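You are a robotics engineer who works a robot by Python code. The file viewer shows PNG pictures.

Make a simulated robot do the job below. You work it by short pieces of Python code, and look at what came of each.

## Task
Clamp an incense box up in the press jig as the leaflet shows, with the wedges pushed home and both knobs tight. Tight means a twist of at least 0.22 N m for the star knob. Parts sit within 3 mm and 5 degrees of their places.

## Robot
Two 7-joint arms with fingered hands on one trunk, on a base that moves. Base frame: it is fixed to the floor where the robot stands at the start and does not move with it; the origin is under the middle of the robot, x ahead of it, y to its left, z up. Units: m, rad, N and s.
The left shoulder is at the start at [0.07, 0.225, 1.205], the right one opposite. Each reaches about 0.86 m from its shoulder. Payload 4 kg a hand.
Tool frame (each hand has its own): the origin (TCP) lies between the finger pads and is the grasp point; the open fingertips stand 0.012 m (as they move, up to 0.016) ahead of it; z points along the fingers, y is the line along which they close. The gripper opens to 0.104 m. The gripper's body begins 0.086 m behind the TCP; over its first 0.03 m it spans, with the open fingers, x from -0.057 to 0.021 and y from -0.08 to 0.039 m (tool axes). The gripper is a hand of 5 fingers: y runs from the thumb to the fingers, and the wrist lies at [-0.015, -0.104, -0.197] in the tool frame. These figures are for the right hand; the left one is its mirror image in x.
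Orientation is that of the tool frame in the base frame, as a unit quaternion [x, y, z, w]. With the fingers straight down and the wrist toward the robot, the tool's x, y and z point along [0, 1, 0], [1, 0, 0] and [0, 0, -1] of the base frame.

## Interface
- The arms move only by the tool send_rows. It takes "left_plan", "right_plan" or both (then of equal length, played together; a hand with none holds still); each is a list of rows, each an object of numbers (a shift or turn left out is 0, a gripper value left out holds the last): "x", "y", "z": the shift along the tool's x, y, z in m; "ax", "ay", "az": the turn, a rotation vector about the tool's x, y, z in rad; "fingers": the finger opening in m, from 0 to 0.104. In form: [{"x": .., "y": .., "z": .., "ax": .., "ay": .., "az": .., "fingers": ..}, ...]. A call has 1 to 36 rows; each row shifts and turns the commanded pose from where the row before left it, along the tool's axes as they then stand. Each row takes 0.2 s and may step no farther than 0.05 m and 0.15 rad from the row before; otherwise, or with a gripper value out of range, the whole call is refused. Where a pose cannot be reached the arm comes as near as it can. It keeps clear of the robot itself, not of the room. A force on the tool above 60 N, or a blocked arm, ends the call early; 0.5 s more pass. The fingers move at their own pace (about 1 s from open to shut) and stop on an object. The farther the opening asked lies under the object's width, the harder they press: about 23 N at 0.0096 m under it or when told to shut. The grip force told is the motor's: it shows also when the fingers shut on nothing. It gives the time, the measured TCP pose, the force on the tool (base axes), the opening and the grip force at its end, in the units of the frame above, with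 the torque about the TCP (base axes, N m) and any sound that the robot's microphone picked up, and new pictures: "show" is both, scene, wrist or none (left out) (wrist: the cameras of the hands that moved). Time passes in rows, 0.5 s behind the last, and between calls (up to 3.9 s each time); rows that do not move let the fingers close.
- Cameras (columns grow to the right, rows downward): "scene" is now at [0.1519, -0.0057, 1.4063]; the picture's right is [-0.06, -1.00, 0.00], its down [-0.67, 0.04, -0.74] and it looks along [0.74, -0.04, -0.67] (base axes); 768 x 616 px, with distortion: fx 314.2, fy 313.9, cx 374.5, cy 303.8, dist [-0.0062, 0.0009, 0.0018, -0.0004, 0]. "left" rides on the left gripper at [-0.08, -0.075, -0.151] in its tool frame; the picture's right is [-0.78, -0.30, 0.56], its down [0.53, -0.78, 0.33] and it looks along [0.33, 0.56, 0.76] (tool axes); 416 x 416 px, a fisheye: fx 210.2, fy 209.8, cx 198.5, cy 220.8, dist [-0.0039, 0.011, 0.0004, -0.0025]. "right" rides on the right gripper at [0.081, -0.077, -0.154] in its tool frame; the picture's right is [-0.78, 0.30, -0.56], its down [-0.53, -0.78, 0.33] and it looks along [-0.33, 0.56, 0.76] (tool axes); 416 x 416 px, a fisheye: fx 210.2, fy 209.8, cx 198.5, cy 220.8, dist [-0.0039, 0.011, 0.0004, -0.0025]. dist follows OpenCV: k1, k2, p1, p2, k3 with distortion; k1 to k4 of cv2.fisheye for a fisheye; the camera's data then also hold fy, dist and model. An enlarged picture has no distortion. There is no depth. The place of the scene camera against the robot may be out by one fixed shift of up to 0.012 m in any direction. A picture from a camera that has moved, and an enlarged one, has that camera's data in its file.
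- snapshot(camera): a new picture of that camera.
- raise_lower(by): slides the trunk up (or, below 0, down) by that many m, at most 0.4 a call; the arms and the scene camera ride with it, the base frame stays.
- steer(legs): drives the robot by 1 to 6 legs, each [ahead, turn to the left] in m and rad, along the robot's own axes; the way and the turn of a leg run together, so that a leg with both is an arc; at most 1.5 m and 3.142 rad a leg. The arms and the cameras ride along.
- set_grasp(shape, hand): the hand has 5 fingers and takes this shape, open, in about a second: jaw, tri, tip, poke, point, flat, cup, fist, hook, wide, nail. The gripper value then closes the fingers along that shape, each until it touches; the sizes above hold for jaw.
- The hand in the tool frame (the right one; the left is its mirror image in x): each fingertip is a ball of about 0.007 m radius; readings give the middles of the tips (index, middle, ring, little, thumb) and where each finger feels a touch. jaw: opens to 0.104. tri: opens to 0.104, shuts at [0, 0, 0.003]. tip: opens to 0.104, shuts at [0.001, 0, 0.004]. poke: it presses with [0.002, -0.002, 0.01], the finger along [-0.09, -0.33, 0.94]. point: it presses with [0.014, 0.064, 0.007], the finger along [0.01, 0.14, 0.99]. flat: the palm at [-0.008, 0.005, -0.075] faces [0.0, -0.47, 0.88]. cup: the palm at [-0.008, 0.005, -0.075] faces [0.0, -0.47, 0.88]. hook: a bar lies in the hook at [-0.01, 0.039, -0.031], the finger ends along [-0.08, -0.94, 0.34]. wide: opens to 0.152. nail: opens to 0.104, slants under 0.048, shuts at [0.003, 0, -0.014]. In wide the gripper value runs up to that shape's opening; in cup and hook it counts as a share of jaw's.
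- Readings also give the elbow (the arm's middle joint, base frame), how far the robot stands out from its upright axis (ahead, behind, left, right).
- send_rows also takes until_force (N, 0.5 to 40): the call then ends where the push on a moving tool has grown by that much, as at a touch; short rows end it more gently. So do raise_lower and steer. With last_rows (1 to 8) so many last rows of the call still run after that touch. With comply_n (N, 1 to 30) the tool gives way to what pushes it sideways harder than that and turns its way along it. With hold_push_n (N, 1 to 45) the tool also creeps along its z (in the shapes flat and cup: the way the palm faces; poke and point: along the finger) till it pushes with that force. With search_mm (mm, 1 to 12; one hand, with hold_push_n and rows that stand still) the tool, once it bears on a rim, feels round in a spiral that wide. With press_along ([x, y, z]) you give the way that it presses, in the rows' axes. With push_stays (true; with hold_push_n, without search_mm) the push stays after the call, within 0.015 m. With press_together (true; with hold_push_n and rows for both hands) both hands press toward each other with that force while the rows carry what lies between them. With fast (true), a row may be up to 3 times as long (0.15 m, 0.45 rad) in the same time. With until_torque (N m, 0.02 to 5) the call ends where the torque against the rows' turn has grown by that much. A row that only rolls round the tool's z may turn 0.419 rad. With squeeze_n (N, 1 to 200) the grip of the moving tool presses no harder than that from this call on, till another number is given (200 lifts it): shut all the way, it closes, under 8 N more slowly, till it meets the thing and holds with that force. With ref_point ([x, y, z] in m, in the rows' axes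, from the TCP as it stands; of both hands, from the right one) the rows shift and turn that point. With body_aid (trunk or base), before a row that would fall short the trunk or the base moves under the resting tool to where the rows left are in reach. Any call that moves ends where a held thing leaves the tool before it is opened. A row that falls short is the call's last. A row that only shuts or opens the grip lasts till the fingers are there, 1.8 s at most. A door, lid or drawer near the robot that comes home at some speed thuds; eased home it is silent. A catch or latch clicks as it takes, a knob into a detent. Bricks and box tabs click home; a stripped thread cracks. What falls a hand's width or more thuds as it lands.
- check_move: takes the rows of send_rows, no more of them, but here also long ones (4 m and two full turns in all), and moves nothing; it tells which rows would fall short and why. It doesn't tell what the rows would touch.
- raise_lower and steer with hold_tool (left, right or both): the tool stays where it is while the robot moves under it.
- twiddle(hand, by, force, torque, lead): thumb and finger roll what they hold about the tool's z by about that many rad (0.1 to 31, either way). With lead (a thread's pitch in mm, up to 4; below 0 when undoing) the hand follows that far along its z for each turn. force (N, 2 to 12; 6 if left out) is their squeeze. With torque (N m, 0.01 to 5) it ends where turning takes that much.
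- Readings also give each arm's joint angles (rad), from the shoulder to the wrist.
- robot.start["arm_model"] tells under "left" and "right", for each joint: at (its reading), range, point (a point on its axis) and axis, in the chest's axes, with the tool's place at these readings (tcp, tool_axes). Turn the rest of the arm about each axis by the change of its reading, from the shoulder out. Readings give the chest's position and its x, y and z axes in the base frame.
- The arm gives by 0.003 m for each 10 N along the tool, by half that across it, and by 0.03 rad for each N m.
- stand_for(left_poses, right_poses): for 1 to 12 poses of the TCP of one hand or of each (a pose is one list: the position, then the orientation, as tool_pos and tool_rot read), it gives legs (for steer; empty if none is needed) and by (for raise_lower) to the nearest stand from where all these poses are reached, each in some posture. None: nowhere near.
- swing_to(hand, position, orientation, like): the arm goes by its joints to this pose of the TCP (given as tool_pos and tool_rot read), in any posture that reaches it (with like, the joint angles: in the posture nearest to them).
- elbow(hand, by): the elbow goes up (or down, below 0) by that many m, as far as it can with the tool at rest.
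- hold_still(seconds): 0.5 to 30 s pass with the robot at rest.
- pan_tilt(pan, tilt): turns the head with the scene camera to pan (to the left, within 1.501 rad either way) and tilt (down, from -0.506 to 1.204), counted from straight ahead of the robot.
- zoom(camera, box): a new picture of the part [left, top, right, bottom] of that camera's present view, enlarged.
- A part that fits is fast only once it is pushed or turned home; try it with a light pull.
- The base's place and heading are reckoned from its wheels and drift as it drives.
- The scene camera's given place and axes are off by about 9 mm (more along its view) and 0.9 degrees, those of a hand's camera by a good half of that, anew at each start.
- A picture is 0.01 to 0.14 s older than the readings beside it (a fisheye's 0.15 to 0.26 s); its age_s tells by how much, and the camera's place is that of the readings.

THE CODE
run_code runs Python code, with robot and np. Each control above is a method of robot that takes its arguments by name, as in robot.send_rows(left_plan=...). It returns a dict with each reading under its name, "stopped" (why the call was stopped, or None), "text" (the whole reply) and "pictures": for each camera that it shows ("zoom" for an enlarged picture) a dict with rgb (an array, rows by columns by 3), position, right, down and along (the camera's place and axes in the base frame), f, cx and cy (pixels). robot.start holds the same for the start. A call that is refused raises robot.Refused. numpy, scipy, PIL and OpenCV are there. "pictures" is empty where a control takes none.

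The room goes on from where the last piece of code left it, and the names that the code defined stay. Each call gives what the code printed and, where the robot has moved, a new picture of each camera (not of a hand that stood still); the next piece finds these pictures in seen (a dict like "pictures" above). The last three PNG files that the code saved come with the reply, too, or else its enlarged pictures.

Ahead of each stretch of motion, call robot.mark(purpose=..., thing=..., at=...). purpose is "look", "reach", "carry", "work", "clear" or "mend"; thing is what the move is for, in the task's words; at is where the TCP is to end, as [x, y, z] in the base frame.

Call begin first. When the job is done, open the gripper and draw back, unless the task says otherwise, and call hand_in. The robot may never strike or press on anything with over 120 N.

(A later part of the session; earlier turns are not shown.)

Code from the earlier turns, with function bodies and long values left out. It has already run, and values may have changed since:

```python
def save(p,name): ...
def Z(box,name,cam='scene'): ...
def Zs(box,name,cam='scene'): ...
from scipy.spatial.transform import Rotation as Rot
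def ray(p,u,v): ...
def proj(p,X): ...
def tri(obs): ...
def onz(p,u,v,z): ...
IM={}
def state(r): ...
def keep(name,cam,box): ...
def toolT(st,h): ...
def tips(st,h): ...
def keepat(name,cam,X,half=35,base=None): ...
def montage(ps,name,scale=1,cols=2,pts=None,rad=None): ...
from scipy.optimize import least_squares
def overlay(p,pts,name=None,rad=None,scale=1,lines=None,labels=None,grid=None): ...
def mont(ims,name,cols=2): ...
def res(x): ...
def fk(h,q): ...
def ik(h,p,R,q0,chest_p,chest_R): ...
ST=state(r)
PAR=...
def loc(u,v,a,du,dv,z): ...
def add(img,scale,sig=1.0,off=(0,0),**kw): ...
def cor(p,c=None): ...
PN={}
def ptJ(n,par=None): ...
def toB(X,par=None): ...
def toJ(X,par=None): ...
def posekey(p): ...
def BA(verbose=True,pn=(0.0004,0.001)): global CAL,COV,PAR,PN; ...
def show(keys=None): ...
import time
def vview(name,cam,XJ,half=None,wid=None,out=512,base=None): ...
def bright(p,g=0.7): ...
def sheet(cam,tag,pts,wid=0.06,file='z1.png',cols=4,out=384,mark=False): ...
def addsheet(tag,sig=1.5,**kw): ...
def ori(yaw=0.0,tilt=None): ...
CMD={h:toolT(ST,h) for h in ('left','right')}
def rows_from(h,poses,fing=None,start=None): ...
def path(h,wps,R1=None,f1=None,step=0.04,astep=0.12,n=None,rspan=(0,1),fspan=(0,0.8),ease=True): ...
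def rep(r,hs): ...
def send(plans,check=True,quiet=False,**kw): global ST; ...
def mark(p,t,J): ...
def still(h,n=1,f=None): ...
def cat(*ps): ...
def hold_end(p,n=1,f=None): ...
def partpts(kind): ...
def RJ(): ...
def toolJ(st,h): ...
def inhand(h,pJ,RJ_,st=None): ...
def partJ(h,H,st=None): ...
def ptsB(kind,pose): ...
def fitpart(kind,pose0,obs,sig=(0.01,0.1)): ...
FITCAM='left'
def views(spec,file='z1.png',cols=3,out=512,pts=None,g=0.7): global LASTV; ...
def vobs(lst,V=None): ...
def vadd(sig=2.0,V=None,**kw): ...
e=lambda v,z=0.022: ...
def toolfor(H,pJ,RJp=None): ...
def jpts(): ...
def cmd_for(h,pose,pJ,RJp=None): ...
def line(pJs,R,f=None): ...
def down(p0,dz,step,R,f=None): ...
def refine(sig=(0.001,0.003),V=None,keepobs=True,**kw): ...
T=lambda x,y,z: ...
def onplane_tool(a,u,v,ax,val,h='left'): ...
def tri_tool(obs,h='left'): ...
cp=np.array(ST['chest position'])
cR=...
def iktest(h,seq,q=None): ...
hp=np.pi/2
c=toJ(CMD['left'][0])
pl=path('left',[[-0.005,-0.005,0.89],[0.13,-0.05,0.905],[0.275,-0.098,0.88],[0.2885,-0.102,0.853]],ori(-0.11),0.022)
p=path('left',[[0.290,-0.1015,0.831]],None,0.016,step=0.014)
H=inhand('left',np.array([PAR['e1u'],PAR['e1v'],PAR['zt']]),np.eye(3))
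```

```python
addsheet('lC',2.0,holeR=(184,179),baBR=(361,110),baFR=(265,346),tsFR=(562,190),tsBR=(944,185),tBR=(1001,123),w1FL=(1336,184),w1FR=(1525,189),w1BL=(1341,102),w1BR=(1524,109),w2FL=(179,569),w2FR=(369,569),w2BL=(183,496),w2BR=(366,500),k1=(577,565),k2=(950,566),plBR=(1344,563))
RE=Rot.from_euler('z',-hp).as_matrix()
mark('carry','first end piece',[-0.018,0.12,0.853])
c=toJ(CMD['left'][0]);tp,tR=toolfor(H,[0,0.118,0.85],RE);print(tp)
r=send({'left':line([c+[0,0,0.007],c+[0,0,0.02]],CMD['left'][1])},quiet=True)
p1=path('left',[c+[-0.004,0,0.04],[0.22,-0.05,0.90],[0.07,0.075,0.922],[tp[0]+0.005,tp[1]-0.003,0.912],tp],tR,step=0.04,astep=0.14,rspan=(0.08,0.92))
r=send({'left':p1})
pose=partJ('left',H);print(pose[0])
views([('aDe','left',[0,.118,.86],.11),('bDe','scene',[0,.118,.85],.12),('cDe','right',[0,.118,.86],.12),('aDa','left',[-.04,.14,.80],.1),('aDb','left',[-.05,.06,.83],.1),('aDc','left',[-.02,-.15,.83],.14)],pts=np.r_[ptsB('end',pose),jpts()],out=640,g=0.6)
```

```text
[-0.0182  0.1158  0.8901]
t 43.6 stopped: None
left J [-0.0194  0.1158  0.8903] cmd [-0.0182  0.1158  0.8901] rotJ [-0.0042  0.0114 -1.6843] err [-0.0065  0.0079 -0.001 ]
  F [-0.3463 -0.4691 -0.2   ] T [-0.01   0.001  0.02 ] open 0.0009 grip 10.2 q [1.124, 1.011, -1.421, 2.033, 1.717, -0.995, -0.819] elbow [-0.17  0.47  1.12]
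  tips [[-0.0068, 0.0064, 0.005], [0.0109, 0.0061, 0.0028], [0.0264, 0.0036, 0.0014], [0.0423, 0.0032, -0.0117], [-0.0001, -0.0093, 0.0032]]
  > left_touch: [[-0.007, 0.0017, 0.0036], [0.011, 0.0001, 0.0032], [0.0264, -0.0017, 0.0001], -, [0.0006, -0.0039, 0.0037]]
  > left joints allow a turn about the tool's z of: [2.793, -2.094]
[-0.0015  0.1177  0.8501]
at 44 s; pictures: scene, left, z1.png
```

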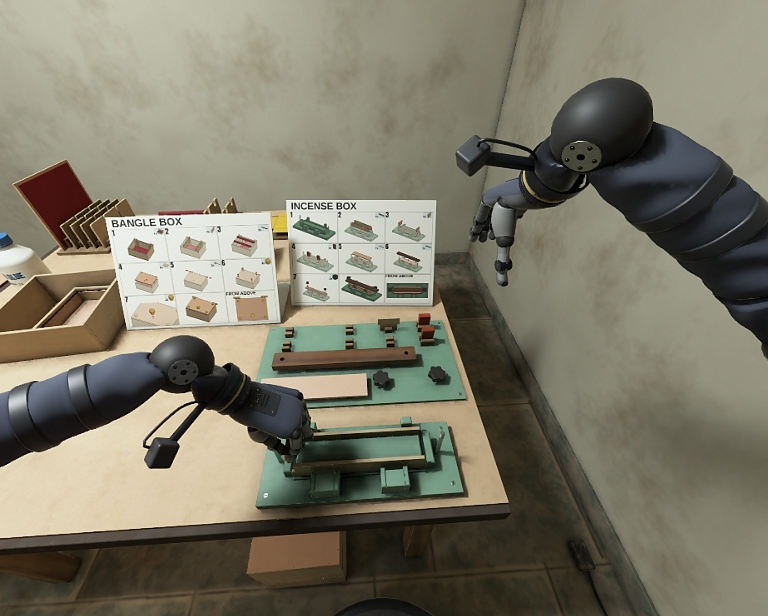

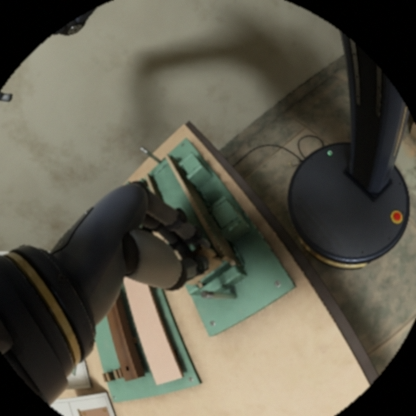

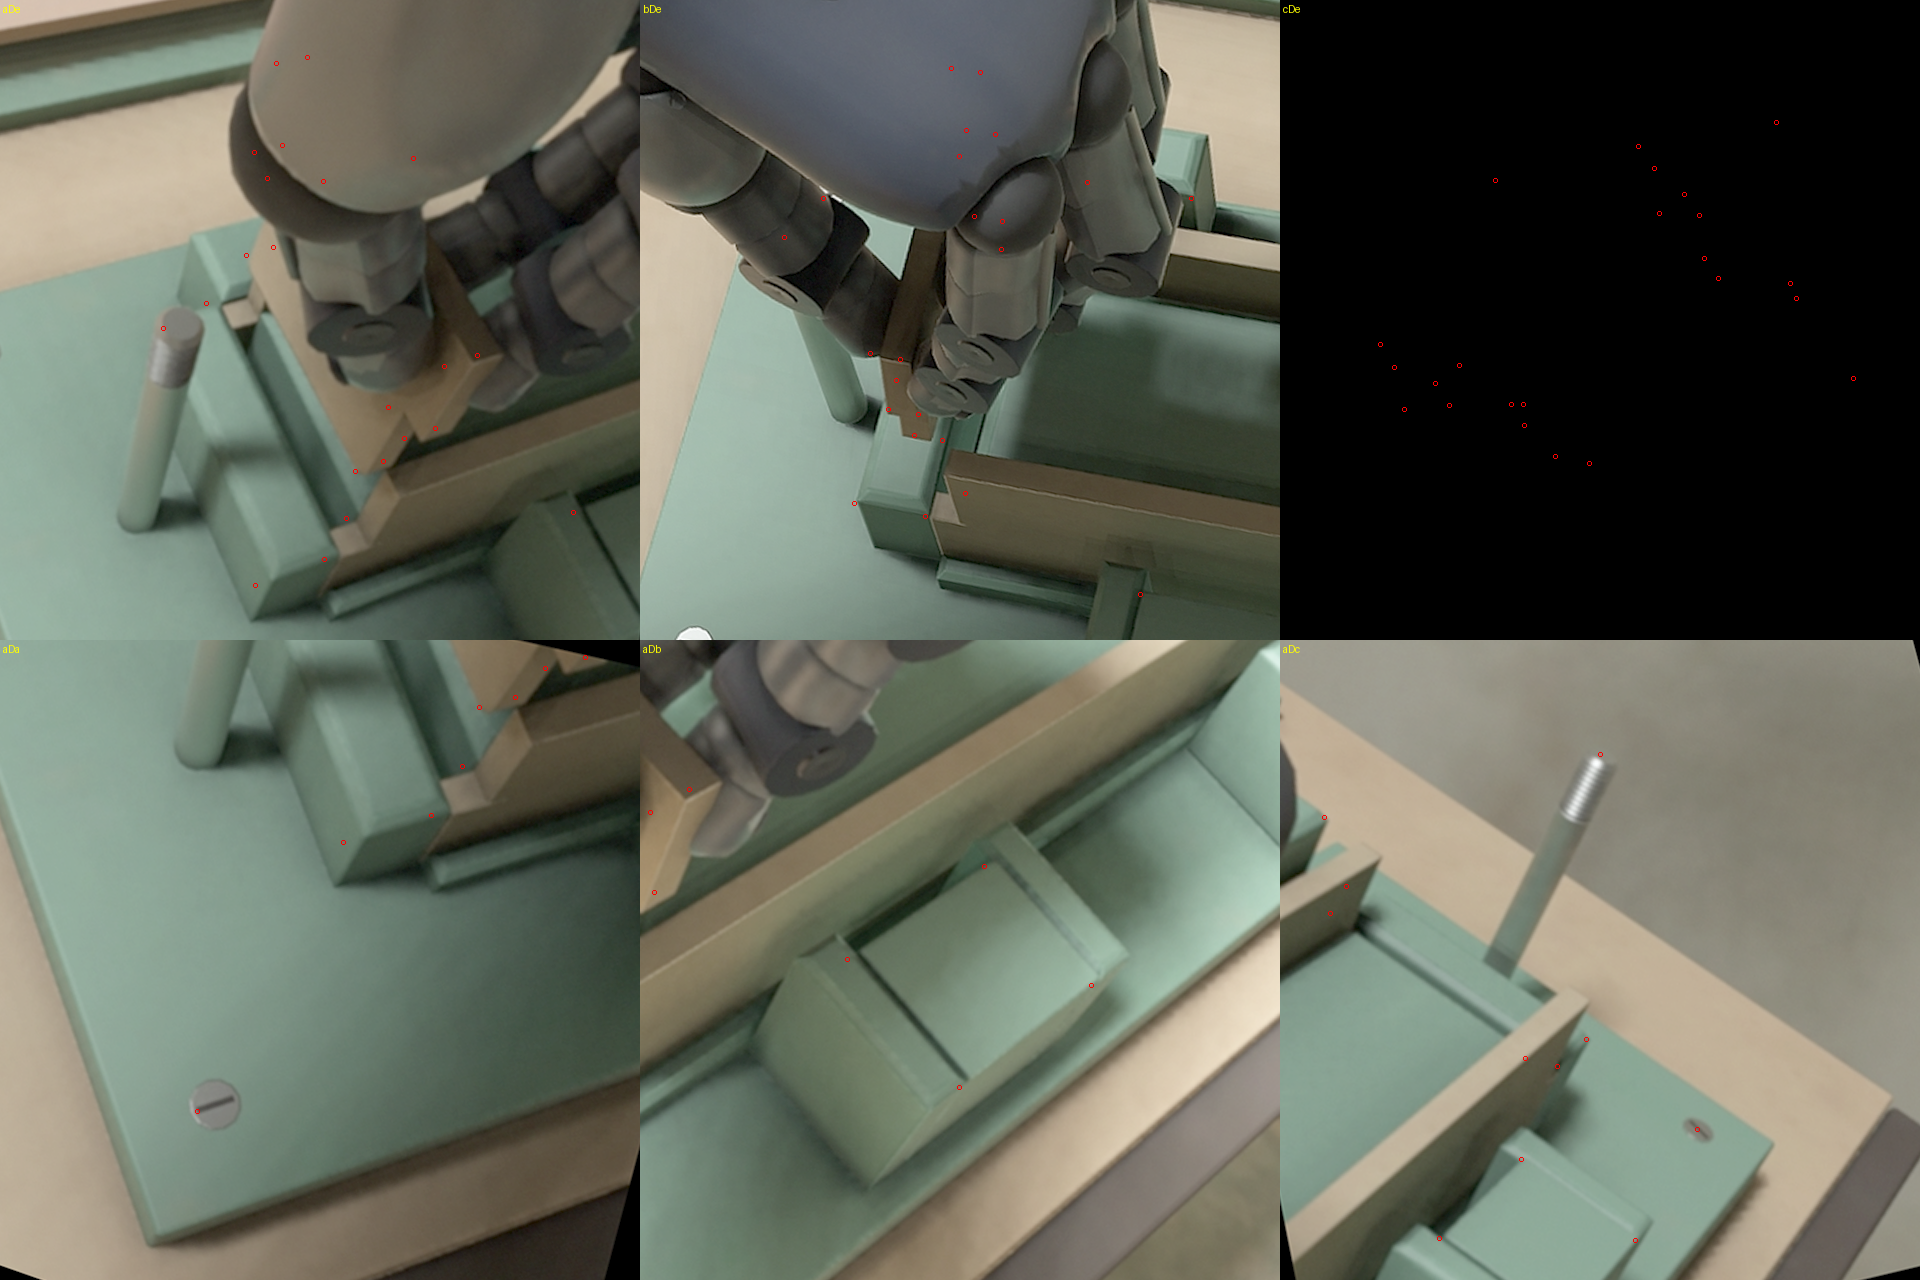

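```python
vadd(rodL=(180,326),eoL=(272,578),eiL=(339,553),wRoL=(586,502),scFL=(215,1104),wRiL=(999,863),wFoL=(969,1077),wFiL=(1101,979),rodR=(1603,757),scFR=(1698,1130),bFR=(1774,1143))
vadd(eoL=(857,502),eiL=(931,515),wRoL=(1143,593));vadd(wRoL=(860,950),eoL=(364,836))
t=time.time();BA(pn=(0.0007,0.002));print(time.time()-t);show('x0 y0 th zb zt zc zr rv cu fu0 eu ev0 cv e2u e2v w1u w1v w2u w2v w1z k1u k1v k2u k2v kz plu plv plz bau bav baz')
for a in LASTV[0]: IM[a]['pk']=posekey(IM[a])
print(PN[IM['aDe']['pk']])
o=vobs([('FR',477,373),('BR',502,358),('mR',420,441),('bR',368,477),('mL',250,268),('FR',881,358),('BR',910,361),('mR',886,412),('bR',906,437),('cR',932,440)])
pose=fitpart('end',partJ('left',H),o);print(Rot.from_matrix(pose[1]@RE.T).as_rotvec(),toolJ(ST,'left')[0])
mont([overlay(cor(bright(IM[a])),np.r_[ptsB('end',pose),jpts()],scale=1.4) for a in ('aDe','bDe')],'z1.png')
```

```text
cost 153.9 n 1142
[[-0.0151 -0.0067  0.0001  0.0106 -0.0023  0.0032]
 [ 0.0018  0.002  -0.0172 -0.0041 -0.0023  0.0002]
 [-0.0046  0.0037 -0.0001  0.007   0.0046 -0.0019]]
[[0.0009 0.0008 0.0007 0.0014 0.0016 0.0016]
 [0.0004 0.0004 0.0006 0.0013 0.0012 0.0012]
 [0.0007 0.0007 0.0009 0.0021 0.0021 0.0016]]
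big: [('L0', 'tsFR', [-1.4, 2.2]), ('a6d', 'eiR', [-0.7, -6.2]), ('a8c', 'bFL', [-2.8, -1.6]), ('a8e', 'wFoR', [-2.6, 0.3]), ('a9L', 'bFL', [-0.8, -2.6]), ('aAL', 'wRoL', [3.5, 1.5]), ('aAL', 'wFoL', [-2.9, 1.2]), ('aDb', 'wRiL', [-3.9, -2.9]), ('aDe', 'rodL', [2.3, -1.9]), ('aDe', 'wRoL', [-1.5, 5.9]), ('c5R', 'rodR', [2.3, 0.6]), ('c6R', 'rodR', [4.7, 0.3]), ('c6R', 'poR', [-4.1, -0.1]), ('l0f', 'tip(mm)', [-0.4, -1.2]), ('l0t', 'tip(mm)', [-2.0, -3.5]), ('l2f', 'tip(mm)', [1.4, 0.5]), ('l2f', 'tip(mm)', [-2.0, 1.3]), ('l2plBR', 'plBR', [-2.7, 0.4]), ('l2w2FL', 'w2FL', [-1.2, -3.1]), ('l2w2FL', 'w2FR', [3.1, -0.7]), ('lCw1FL', 'w1FL', [-1.8, -2.3]), ('s0c', 'bFL', [0.1, -2.9]), ('s0hl', 'tip(mm)', [-1.0, -1.3]), ('s1hl', 'tip(mm)', [-1.2, -1.3]), ('s1hr', 'tip(mm)', [-1.4, 0.3])]
101.56680035591125
{'x0': 0.7513, 'y0': 0.0766, 'th': 0.0972, 'zb': 0.7979, 'zt': 0.788, 'zc': 0.8233, 'zr': 0.8737, 'rv': 0.1482, 'cu': 0.0233, 'fu0': 0.0303, 'eu': 0.0287, 'ev0': 0.121, 'cv': 0.1144, 'e2u': 0.3366, 'e2v': -0.0854, 'w1u': 0.2857, 'w1v': -0.1803, 'w2u': 0.3358, 'w2v': -0.1803, 'w1z': 0.8381, 'k1u': 0.1674, 'k1v': -0.053, 'k2u': 0.1726, 'k2v': -0.1827, 'kz': 0.811, 'plu': 0.1555, 'plv': 0.1002, 'plz': 0.8054, 'bau': 0.2288, 'bav': 0.0302, 'baz': 0.8178}
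[-0.0002  0.0015  0.0007 -0.0012  0.0001  0.0006]
part [-0.0081  0.1202  0.8392] rot [-0.0903  0.2155 -1.4438] shift [-0.007   0.0017 -0.0108  0.0883  0.1904  0.1223] sd [0.0003 0.0003 0.0006 0.0092 0.0062 0.0074]
 res [ -5.7  -5.6  -4.5  -4.    5.    7.7   5.8  21.9  -7.3 -23.6   4.7   0.4   5.    0.5   4.3   3.9   1.9   8.    2.5   8.1]
[0.081  0.198  0.1206] [-0.019   0.1166  0.8903]
at 44 s; pictures: z1.png
```

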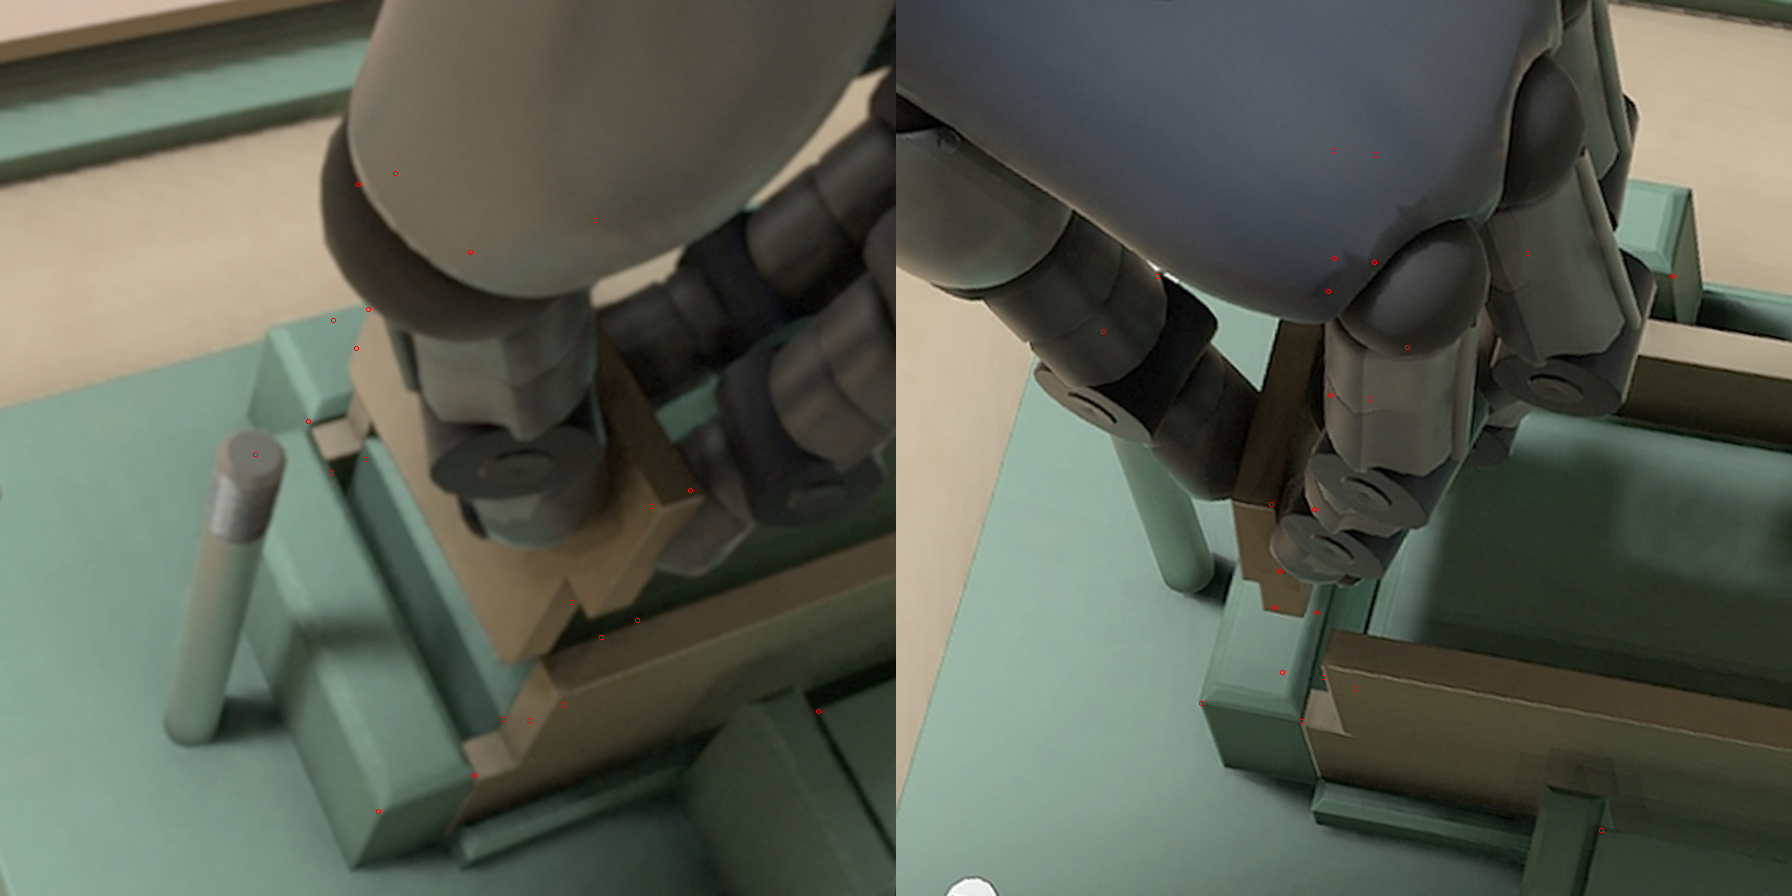

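```python
o=vobs([('FR',477,373),('BR',502,358),('mR',420,441),('bR',368,477),('bL',250,268),('FR',881,358),('BR',910,361),('mR',886,412),('bR',906,437),('cR',932,440)])
pose=fitpart('end',partJ('left',H),o);print(Rot.from_matrix(pose[1]@RE.T).as_rotvec(),toolJ(ST,'left')[0])
mont([overlay(cor(bright(IM[a])),np.r_[ptsB('end',pose),jpts()],scale=1.4) for a in ('aDe','bDe')],'z1.png')
```

```text
part [-0.003   0.1199  0.8504] rot [ 0.0269  0.0453 -1.5368] shift [-0.002   0.0015  0.0003  0.0528  0.0039  0.0361] sd [0.0003 0.0003 0.0006 0.0093 0.0052 0.0093]
 res [-2.1 -1.9  0.7  0.1  2.1  1.  -1.   1.  -0.4 -1.3 -0.7  0.6 -0.3  1.   0.6  0.7  0.3  0.8  0.8  1.1]
[0.0462 0.0117 0.0336] [-0.019   0.1166  0.8903]
at 44 s; pictures: z1.png
```

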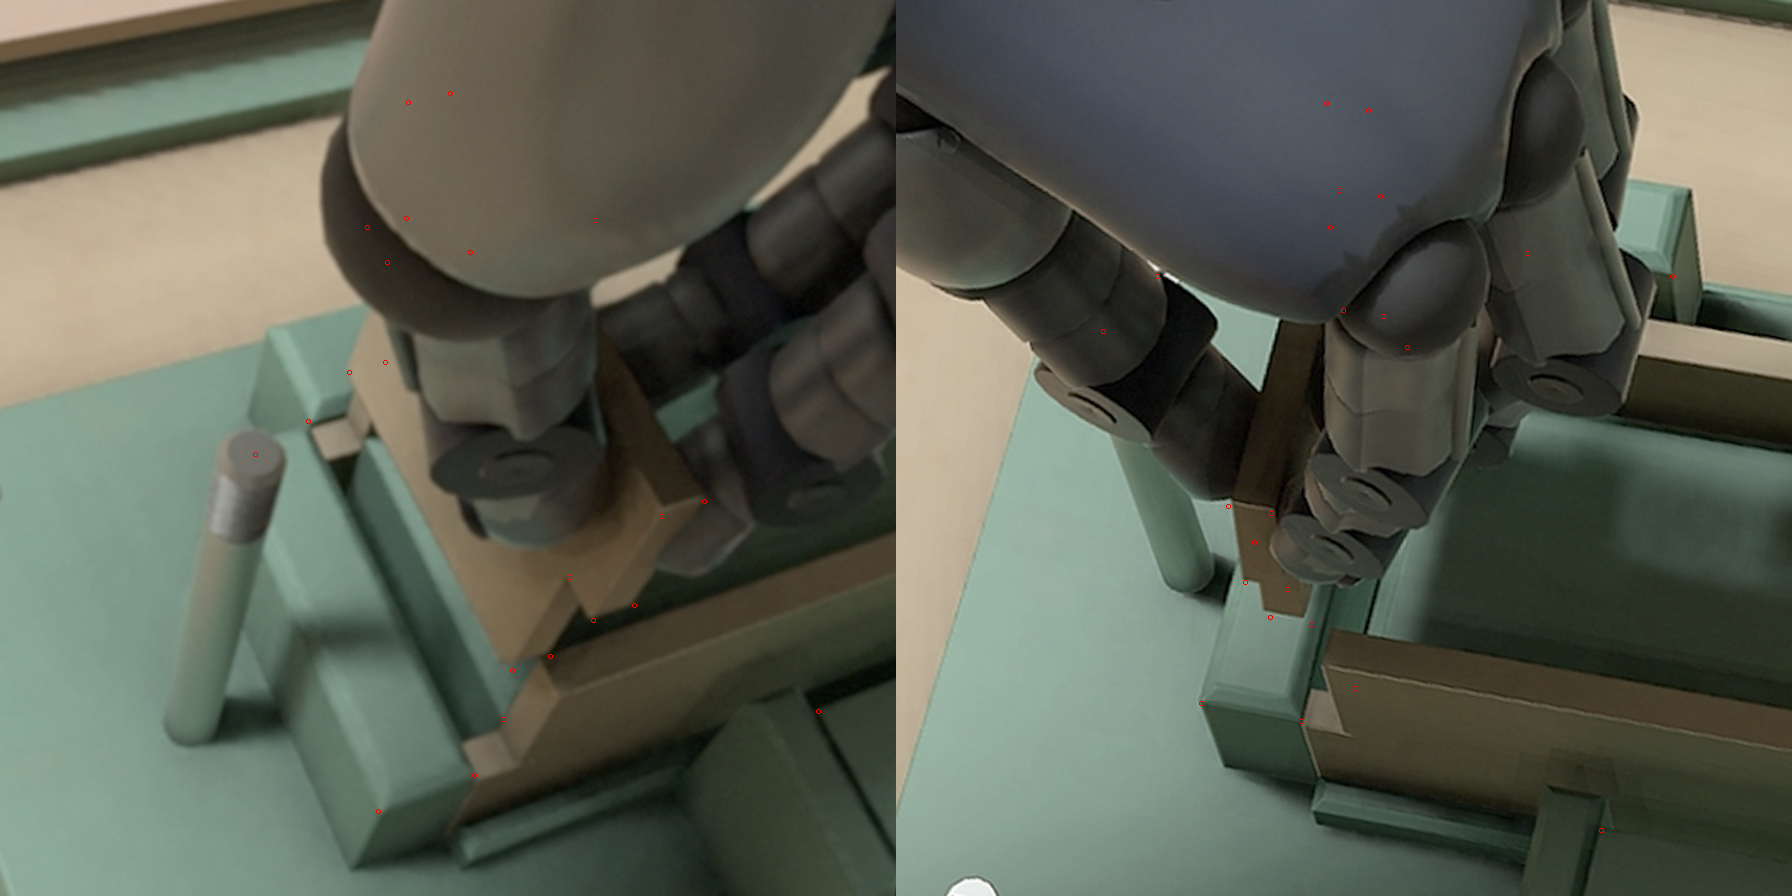

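```python
def fitpart(kind,pose0,obs,sig=(0.01,0.1),w={}):
    L=partpts(kind) if isinstance(kind,str) else kind;cs={a:cor(IM[a]) for a,_,_,_ in obs}
    def f(x):
        R=Rot.from_rotvec(x[3:]).as_matrix()@pose0[1];p=pose0[0]+x[:3];r=[]
        for a,n,u,v in obs:
            X=toB(p+R@L[n]);c=cs[a];dep=(X-c['position'])@c['along']
            r+=list((proj(c,X)[0]-[u,v])*dep/c['f']/w.get(IM[a]['cam'],0.0003 if IM[a]['cam']==FITCAM else 0.0005))
        return np.r_[r,x[:3]/sig[0],x[3:]/sig[1]]
    s=least_squares(f,np.zeros(6),x_scale=0.001);x=s.x
    R=Rot.from_rotvec(x[3:]).as_matrix()@pose0[1];p=pose0[0]+x[:3]
    print('part',p,'rot',Rot.from_matrix(R).as_rotvec(),'shift',x,'sd',np.sqrt(np.diag(np.linalg.inv(s.jac.T@s.jac))));print(' res',s.fun[:-6].round(1))
    return p,R
o=vobs([('FR',474,363),('BR',502,355),('mR',419,442),('bR',364,476),('iR',406,414),('bL',249,268),('FR',879,358.6),('BR',909,362),('mR',886,413.5),('bR',903,436),('cR',931,440)])
pose=fitpart('end',partJ('left',H),o);print(Rot.from_matrix(pose[1]@RE.T).as_rotvec(),toolJ(ST,'left')[0]);print(inhand('left',*pose))
cs=cor(IM['bDe']);print('front side top-left',toJ(onz(cs,946,476,PAR['zb']+PAR['sh'])),toJ(onz(cs,953,450,PAR['zb']+PAR['sh'])))
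cs=cor(IM['aDe']);print('front side top-left',toJ(onz(cs,400,494,PAR['zb']+PAR['sh'])),toJ(onz(cs,384,470,PAR['zb']+PAR['sh'])))
```

```text
part [-0.0031  0.1204  0.8505] rot [ 0.0342  0.069  -1.5504] shift [-0.002   0.002   0.0005  0.0725  0.0143  0.0221] sd [0.0002 0.0002 0.0004 0.0076 0.0048 0.0087]
 res [-0.9  0.6  0.4 -0.3  1.5 -0.6 -0.7  1.7 -0.7 -1.8 -0.4 -1.3 -0.5 -0.3 -0.1  0.5  0.3 -0.1 -0.   1.2  0.3  1.7]
[0.0659 0.0222 0.0198] [-0.019   0.1166  0.8903]
(array([ 0.0158, -0.0055,  0.0396]), array([[ 0.1342,  0.9907,  0.0202],
       [ 0.9891, -0.1352,  0.0587],
       [ 0.0609,  0.0121, -0.9981]]))
front side top-left [-0.0069  0.      0.8436] [-0.0015 -0.0004  0.8436]
front side top-left [-0.0287  0.1143  0.8436] [-0.0235  0.1149  0.8436]
at 44 s; pictures: none, as the robot has not moved
```

```python
H=inhand('left',*pose)
tp,tR=cmd_for('left',pose,[0,0.1177,0.830],RE)
r=send({'left':path('left',[tp+[0,0,0.012],tp],tR,step=0.008,astep=0.04,rspan=(0,0.6))})
pose=partJ('left',H);print(pose[0],Rot.from_matrix(pose[1]@RE.T).as_rotvec())
views([('aEe','left',[0,.122,.84],.1),('bEe','scene',[-.01,.118,.835],.1),('aEa','left',[-.045,.11,.81],.16)],pts=np.r_[ptsB('end',pose),jpts()],out=800,g=0.6)
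```

```text
t 45.0 stopped: None
left J [-0.0152  0.1171  0.8688] cmd [-0.0156  0.1168  0.8694] rotJ [-0.0331 -0.0545 -1.7056] err [-0.001   0.0105 -0.0017]
  F [-0.1675 -0.687   0.1   ] T [-0.0228 -0.0279  0.    ] open 0.0013 grip 10.2 q [1.052, 1.023, -1.412, 1.99, 1.761, -0.93, -0.96] elbow [-0.18  0.47  1.11]
  tips [[-0.0068, 0.0064, 0.005], [0.0103, 0.0053, 0.0032], [0.0264, 0.0036, 0.0014], [0.0423, 0.0032, -0.0117], [0.0002, -0.0097, 0.0038]]
  > left_touch: [[-0.0069, 0.0016, 0.004], [0.0098, 0.0003, 0.0014], [0.0267, -0.0019, -0.0004], -, [-0.0002, -0.005, 0.0033]]
  > left joints allow a turn about the tool's z of: [2.793, -2.269]
[0.0015 0.1182 0.8292] [ 0.0054  0.0025 -0.0001]
at 45 s; pictures: scene, left
```

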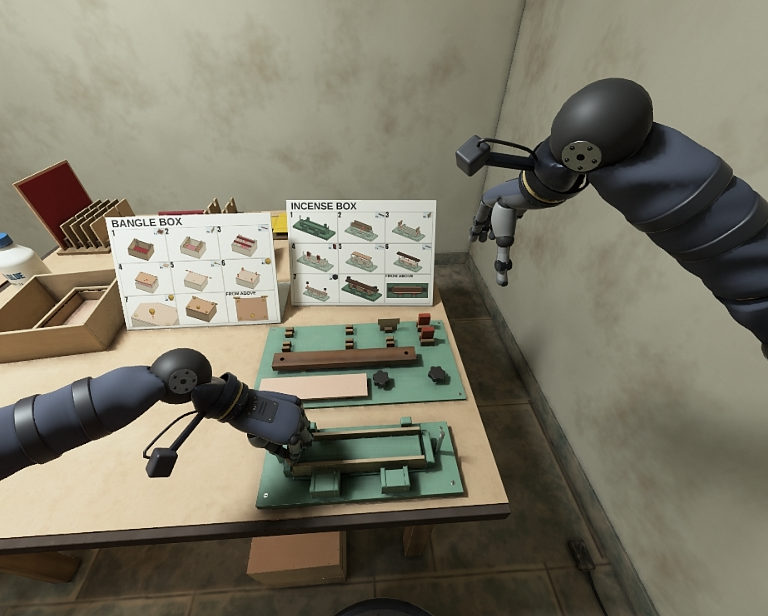

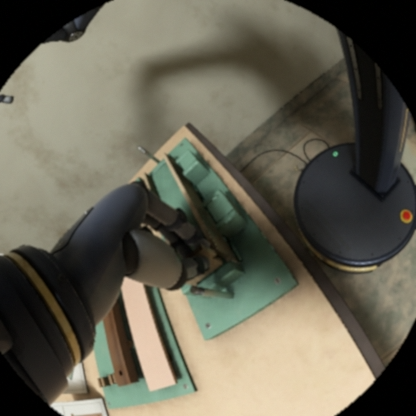

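View /workdir/runs/start0/z1.png

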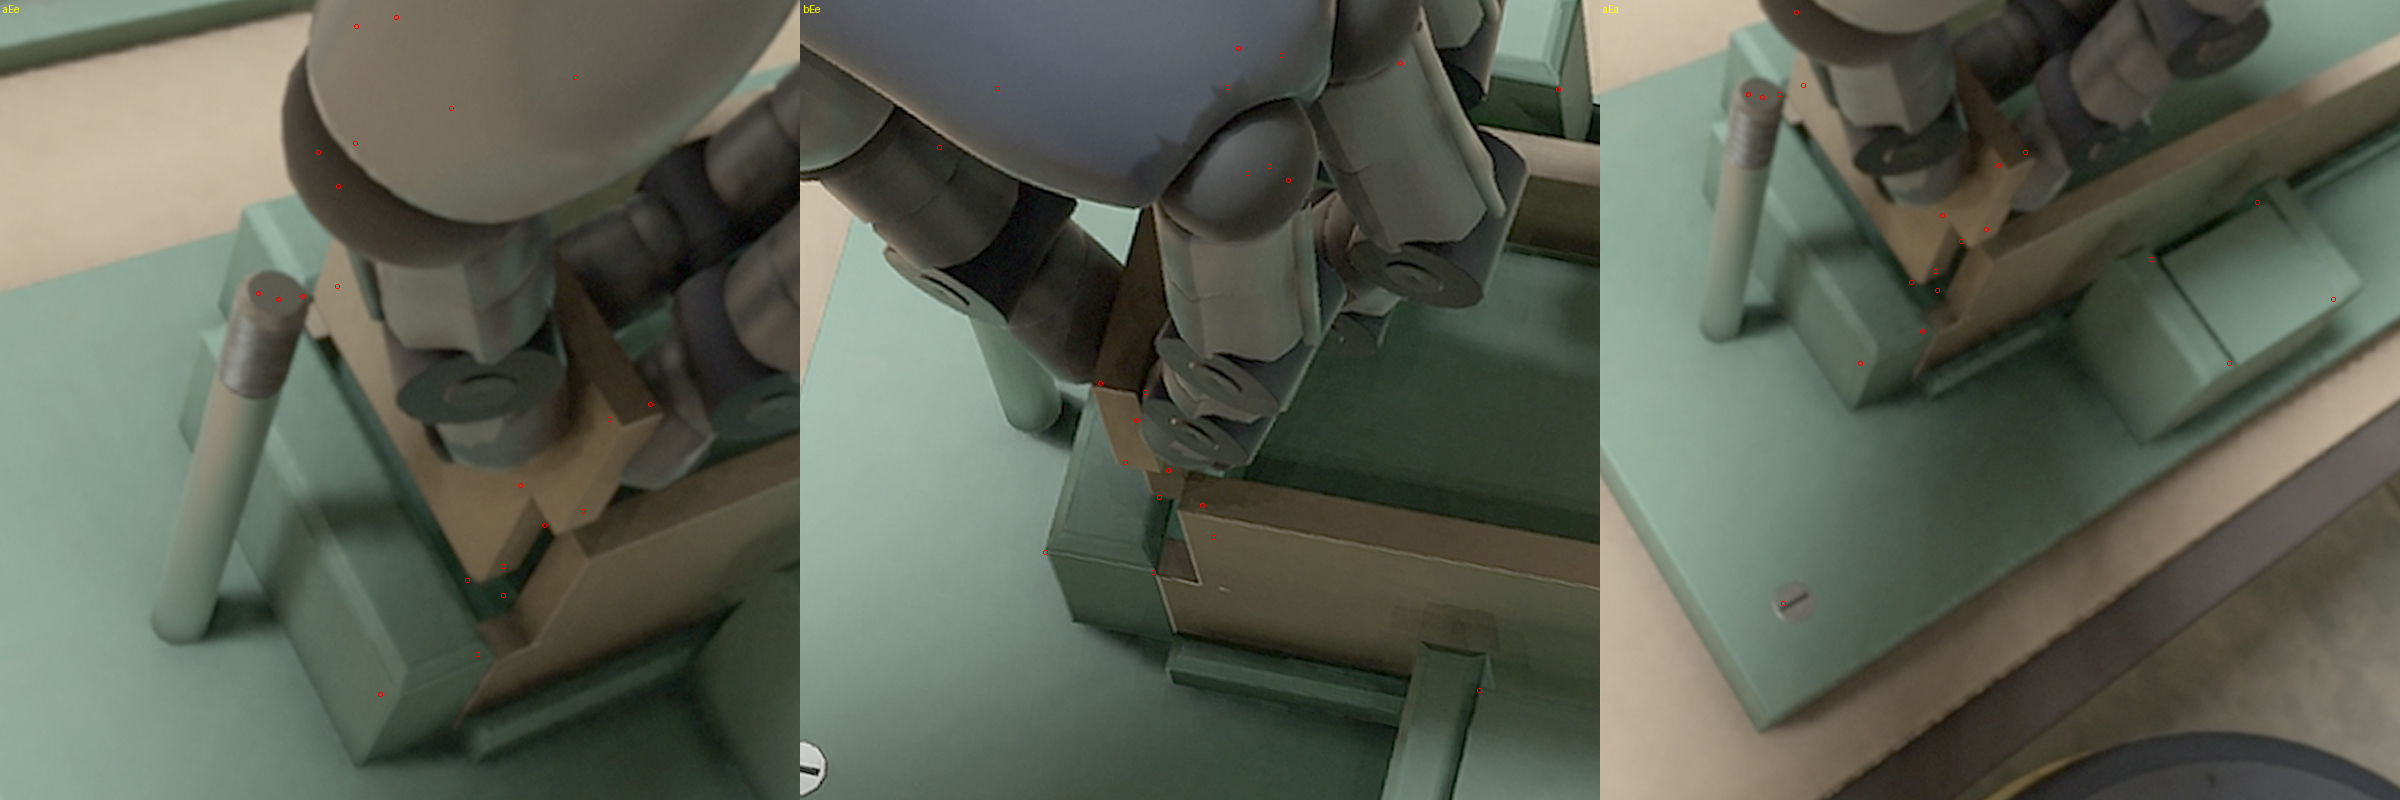

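```python
refine(rodL=(276,293),eoL=(400,694),eiL=(495,656),scFL=(1793,601),wRoL=(2163,255),wRiL=(2264,197),wFoL=(2238,361),wFiL=(2339,296),eoL_=(1047,552),eiL_=(1155,574),wRoL_=(1483,690),piL=(1560,88))
o=vobs([('FR',624,425),('BR',662,413),('mR',560,535),('bR',479,584),('iR',537,497),('bL',312,297),('FR',1095,389),('BR',1138,394),('mR',1116,466),('bR',1153,496)])
pose=fitpart('end',partJ('left',H),o);e=Rot.from_matrix(pose[1]@RE.T).as_rotvec();print(e)
if np.linalg.norm(pose[0][:2]-[0,.1177])<0.003 and np.abs(e).max()<0.06:
    H=inhand('left',*pose)
    tp,tR=cmd_for('left',pose,[0,0.1177,0.828],Rot.from_rotvec(e*0.3).as_matrix()@RE)
    r=send({'left':cat(line([tp],tR),down(tp,0.0155,0.004,tR))},until_force=5)
    pose=partJ('left',H);print(pose[0])
    views([('aFe','left',[0,.122,.835],.1),('bFe','scene',[-.01,.118,.835],.1)],pts=np.r_[ptsB('end',pose),jpts()],out=800,g=0.6,cols=2)
```

```text
cam left [ 0.0005  0.0017  0.0001  0.0025 -0.0005 -0.0025] res [ 0.1  0.1 -1.6 -0.6 -1.2 -1.3  1.1 -0.4 -1.9  0.9  1.   1.7  0.4 -0.7  1.8  0.1]
cam scene [-0.      0.0001 -0.0001  0.0005  0.0002 -0.0006] res [ 0.1  0.2  0.4 -0.7 -0.5  0.2 -0.   0.2]
part [0.0009 0.1192 0.8297] rot [ 0.0074 -0.0044 -1.5662] shift [-0.0006  0.001   0.0005 -0.0035 -0.0101  0.0046] sd [0.0002 0.0003 0.0004 0.0082 0.0048 0.0089]
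 res [-0.   1.   1.3 -0.1 -0.6 -1.1  0.1  0.2 -1.3 -2.1  0.1  0.7 -0.8  0.3 -0.3  0.9  0.4  0.3  0.1  1.1]
[ 0.0019 -0.0076  0.0046]
t 46.5 stopped: stopped in row 5 (left hand): the force on the tool changed by as much as was asked; the commanded pose now lies on the row's line, as far along as the tool got
left J [-0.0169  0.116   0.8592] cmd [-0.0169  0.116   0.8592] rotJ [-0.033  -0.0513 -1.7056] err [-0. -0. -0.]
  F [ 0.1699 -0.318   0.3   ] T [-0.0029 -0.0299 -0.01  ] open 0.0007 grip 9.8 q [1.033, 1.014, -1.415, 1.979, 1.745, -0.918, -0.967] elbow [-0.17  0.47  1.11]
  tips [[-0.0071, 0.0057, 0.0057], [0.0113, 0.0043, 0.0028], [0.0286, 0.0025, 0.0], [0.0423, 0.0032, -0.0117], [0.0002, -0.0097, 0.0038]]
  > left_touch: [[-0.0071, 0.0022, 0.0036], [0.0103, -0.0012, 0.002], [0.0269, -0.0025, 0.0003], -, [0.0014, -0.0043, 0.0028]]
  > left joints allow a turn about the tool's z of: [2.793, -2.269]
  > stopped in row 5 (left hand): the force on the tool changed by as much as was asked; the commanded pose now lies on the row's line, as far along as the tool got
[-0.0009  0.1182  0.8201]
at 47 s; pictures: scene, left, z1.png
```

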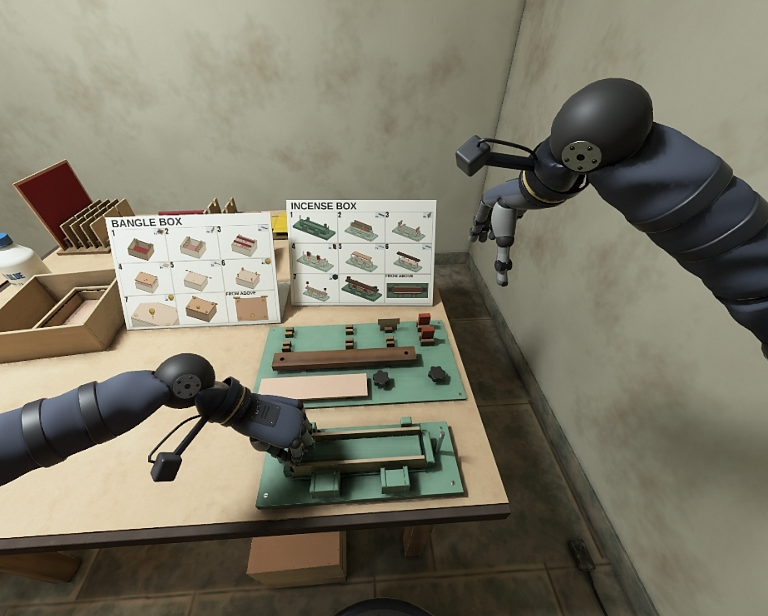

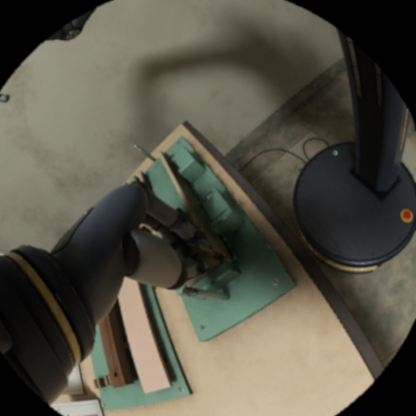

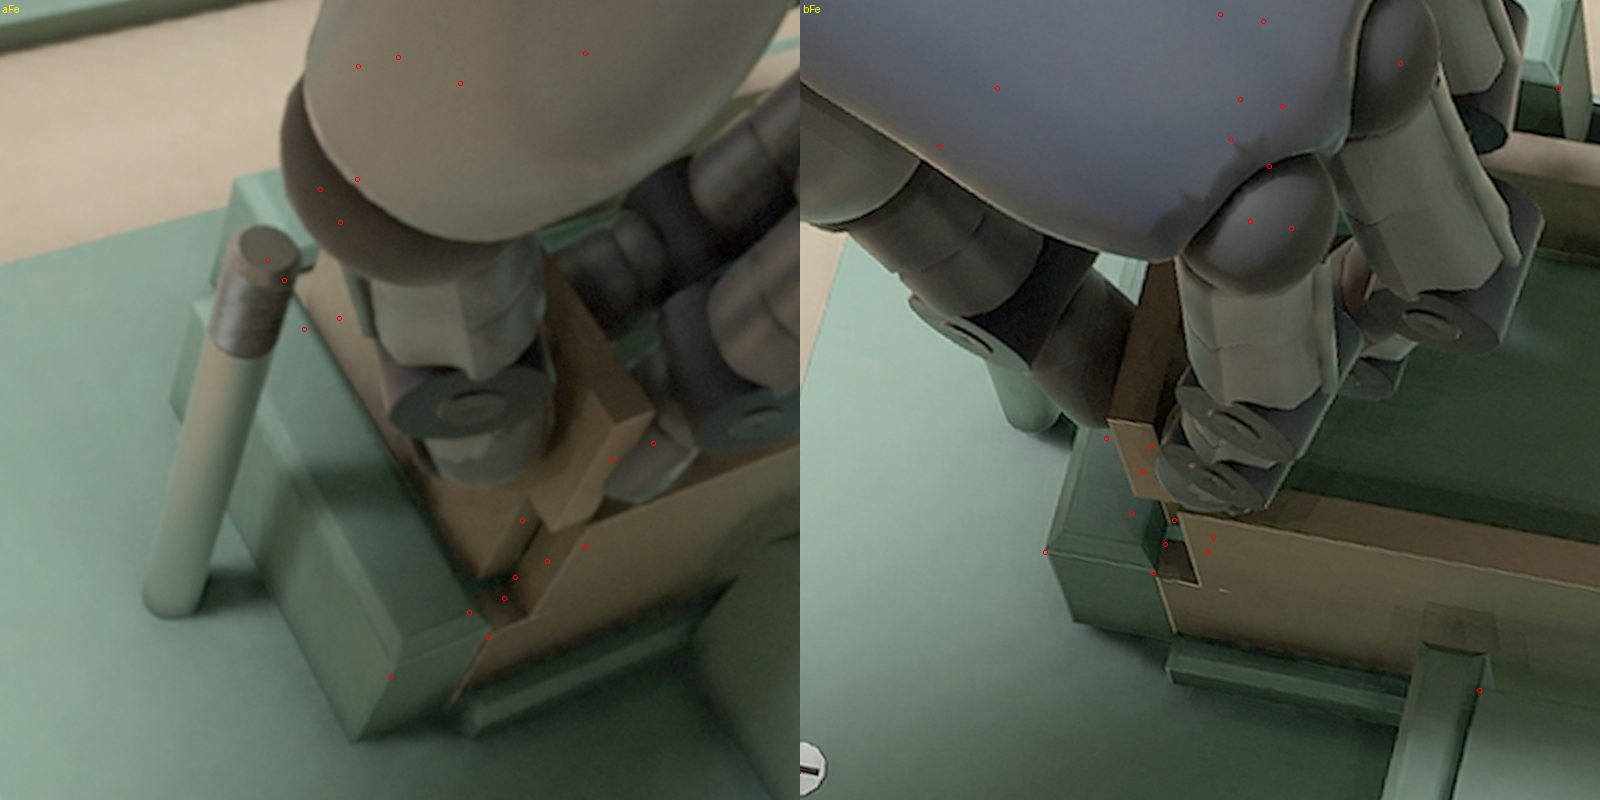

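```python
refine(rodL=(266,248),eoL=(398,668),eiL=(493,630),eoL_=(1047,552),eiL_=(1155,574),wRoL_=(1483,690),piL=(1560,88),eobL=(354,742),keepobs=False)
o=vobs([('FR',616,424),('BR',655,412),('mR',556,532),('iR',528,497),('FR',1108,420),('BR',1149,424),('mR',1134,496)])
pose=fitpart('end',partJ('left',H),o,sig=(0.01,0.06));e=Rot.from_matrix(pose[1]@RE.T).as_rotvec();print(e)
L=partpts('end');print({k:(pose[0]+pose[1]@L[k]).round(4) for k in L})
cs=cor(IM['bFe']);zt_=PAR['zb']+PAR['sh'];print('front side top-left',toJ(onz(cs,1181-800,514,zt_)),'step',toJ(onz(cs,1160-800,578,PAR['zb']+PAR['sh2'])),toJ(onz(cs,1167-800,541,PAR['zb']+PAR['sh2'])))
views([('aGe','left',[-.02,.118,.835],.045),('bGe','scene',[-.022,.118,.835],.045),('aGr','left',[.022,.118,.835],.045)],out=640,g=0.45,cols=3)
```

```text
cam left [-0.0005  0.0001 -0.0006  0.0032  0.0007 -0.0008] res [ 1.7  0.2 -1.5 -0.2 -0.2 -1.  -0.1  1.3]
cam scene [ 0.      0.0001 -0.0001  0.0005  0.0002 -0.0006] res [ 0.1  0.2  0.4 -0.7 -0.5  0.2  0.   0.2]
part [-0.0005  0.1182  0.8218] rot [-0.0233  0.0028 -1.5482] shift [ 0.0004  0.      0.0018 -0.0173  0.0224  0.018 ] sd [0.0005 0.0011 0.0005 0.0139 0.0129 0.0395]
 res [-0.4  0.6  0.4 -0.9 -0.5  0.7  0.3 -1.  -0.4 -0.1  0.5  0.5 -0.2  0.8]
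[-0.0131  0.0166  0.0226]
{'FL': array([0.0291, 0.1222, 0.867 ]), 'BL': array([0.0292, 0.1167, 0.8671]), 'mL': array([0.0287, 0.1219, 0.8446]), 'nL': array([0.0289, 0.1164, 0.8447]), 'iL': array([0.0231, 0.1218, 0.8447]), 'bL': array([0.0227, 0.1214, 0.8214]), 'cL': array([0.0228, 0.116 , 0.8215]), 'FR': array([-0.0287,  0.1209,  0.868 ]), 'BR': array([-0.0286,  0.1154,  0.8681]), 'mR': array([-0.0291,  0.1206,  0.8456]), 'nR': array([-0.0289,  0.1151,  0.8456]), 'iR': array([-0.0234,  0.1207,  0.8455]), 'bR': array([-0.0238,  0.1204,  0.8222]), 'cR': array([-0.0236,  0.1149,  0.8223])}
front side top-left [-0.0291  0.1148  0.8436] step [-0.0289  0.1205  0.8205] [-0.0238  0.1209  0.8205]
at 47 s; pictures: z1.png
```

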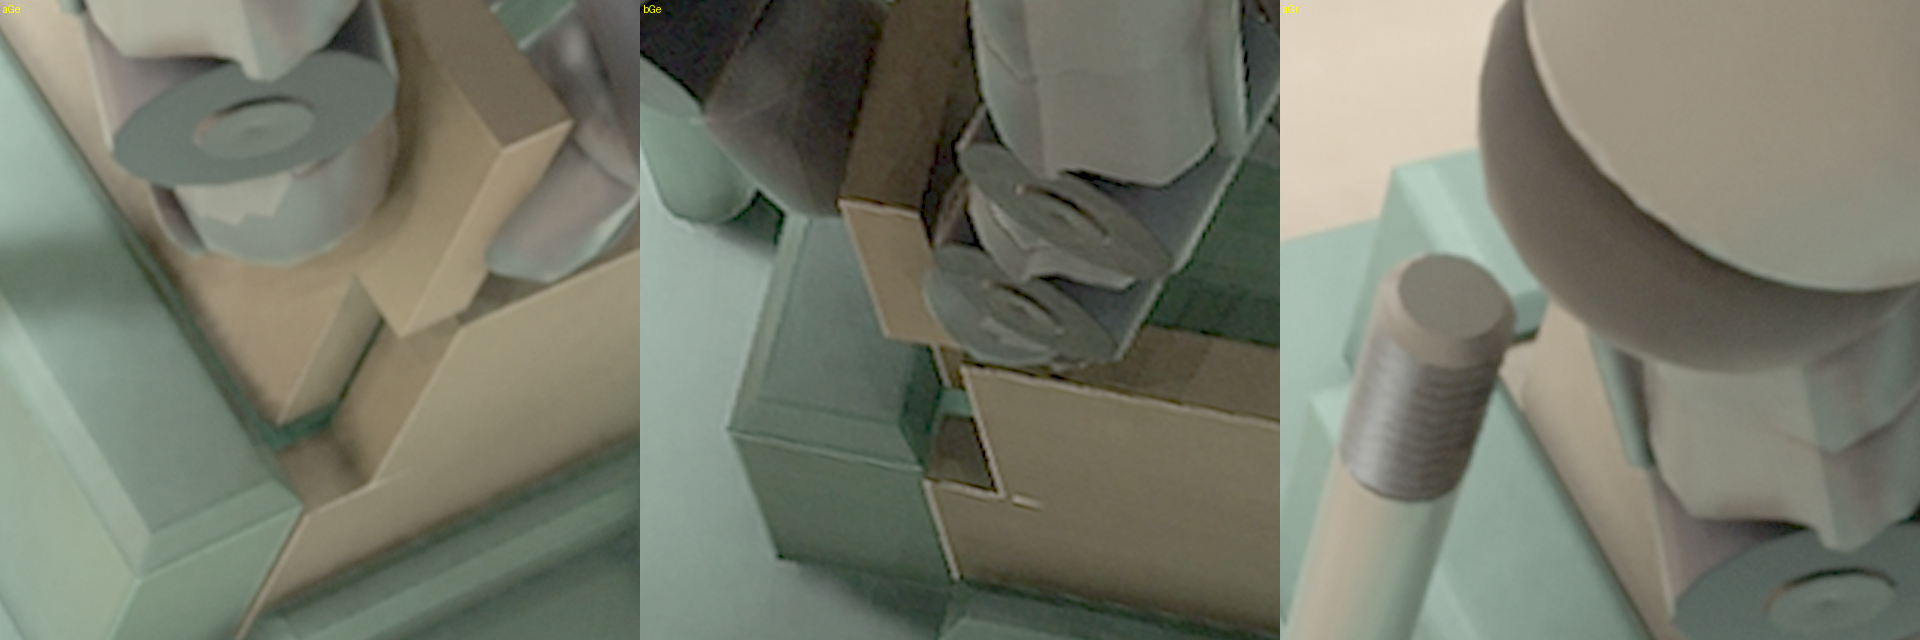

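```python
H=inhand('left',*pose)
tp,tR=cmd_for('left',pose,[0,0.118,0.8218],Rot.from_rotvec([0,0,-0.005]).as_matrix()@RE)
r=send({'left':cat(line([tp],tR),down(tp,0.010,0.0025,tR))},until_force=7)
pose=partJ('left',H);print(pose[0])
views([('aFe','left',[0,.122,.835],.1),('bFe','scene',[-.01,.118,.835],.1)],pts=np.r_[ptsB('end',pose),jpts()],out=800,g=0.6,cols=2)
```

```text
t 48.1 stopped: stopped in row 5 (left hand): the force on the tool changed by as much as was asked; the commanded pose now lies on the row's line, as far along as the tool got
left J [-0.0167  0.1154  0.8551] cmd [-0.0167  0.1154  0.8551] rotJ [-0.0203 -0.0522 -1.7377] err [-0.  0. -0.]
  F [0.5365 0.3496 0.5   ] T [-0.0209 -0.008  -0.01  ] open 0.0015 grip 10.0 q [1.03, 1.002, -1.415, 1.972, 1.74, -0.932, -0.993] elbow [-0.17  0.47  1.11]
  tips [[-0.007, 0.0072, 0.004], [0.0105, 0.0063, 0.0035], [0.0267, 0.003, -0.0001], [0.0423, 0.0032, -0.0117], [0.0002, -0.0097, 0.0038]]
  > left_touch: [[-0.0077, 0.003, 0.0039], [0.0097, 0.0005, 0.0032], [0.026, -0.0031, -0.0005], -, [0.0006, -0.0042, 0.002]]
  > left joints allow a turn about the tool's z of: [2.793, -2.269]
  > stopped in row 5 (left hand): the force on the tool changed by as much as was asked; the commanded pose now lies on the row's line, as far along as the tool got
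[0.0002 0.1173 0.8179]
at 48 s; pictures: scene, left, z1.png
```

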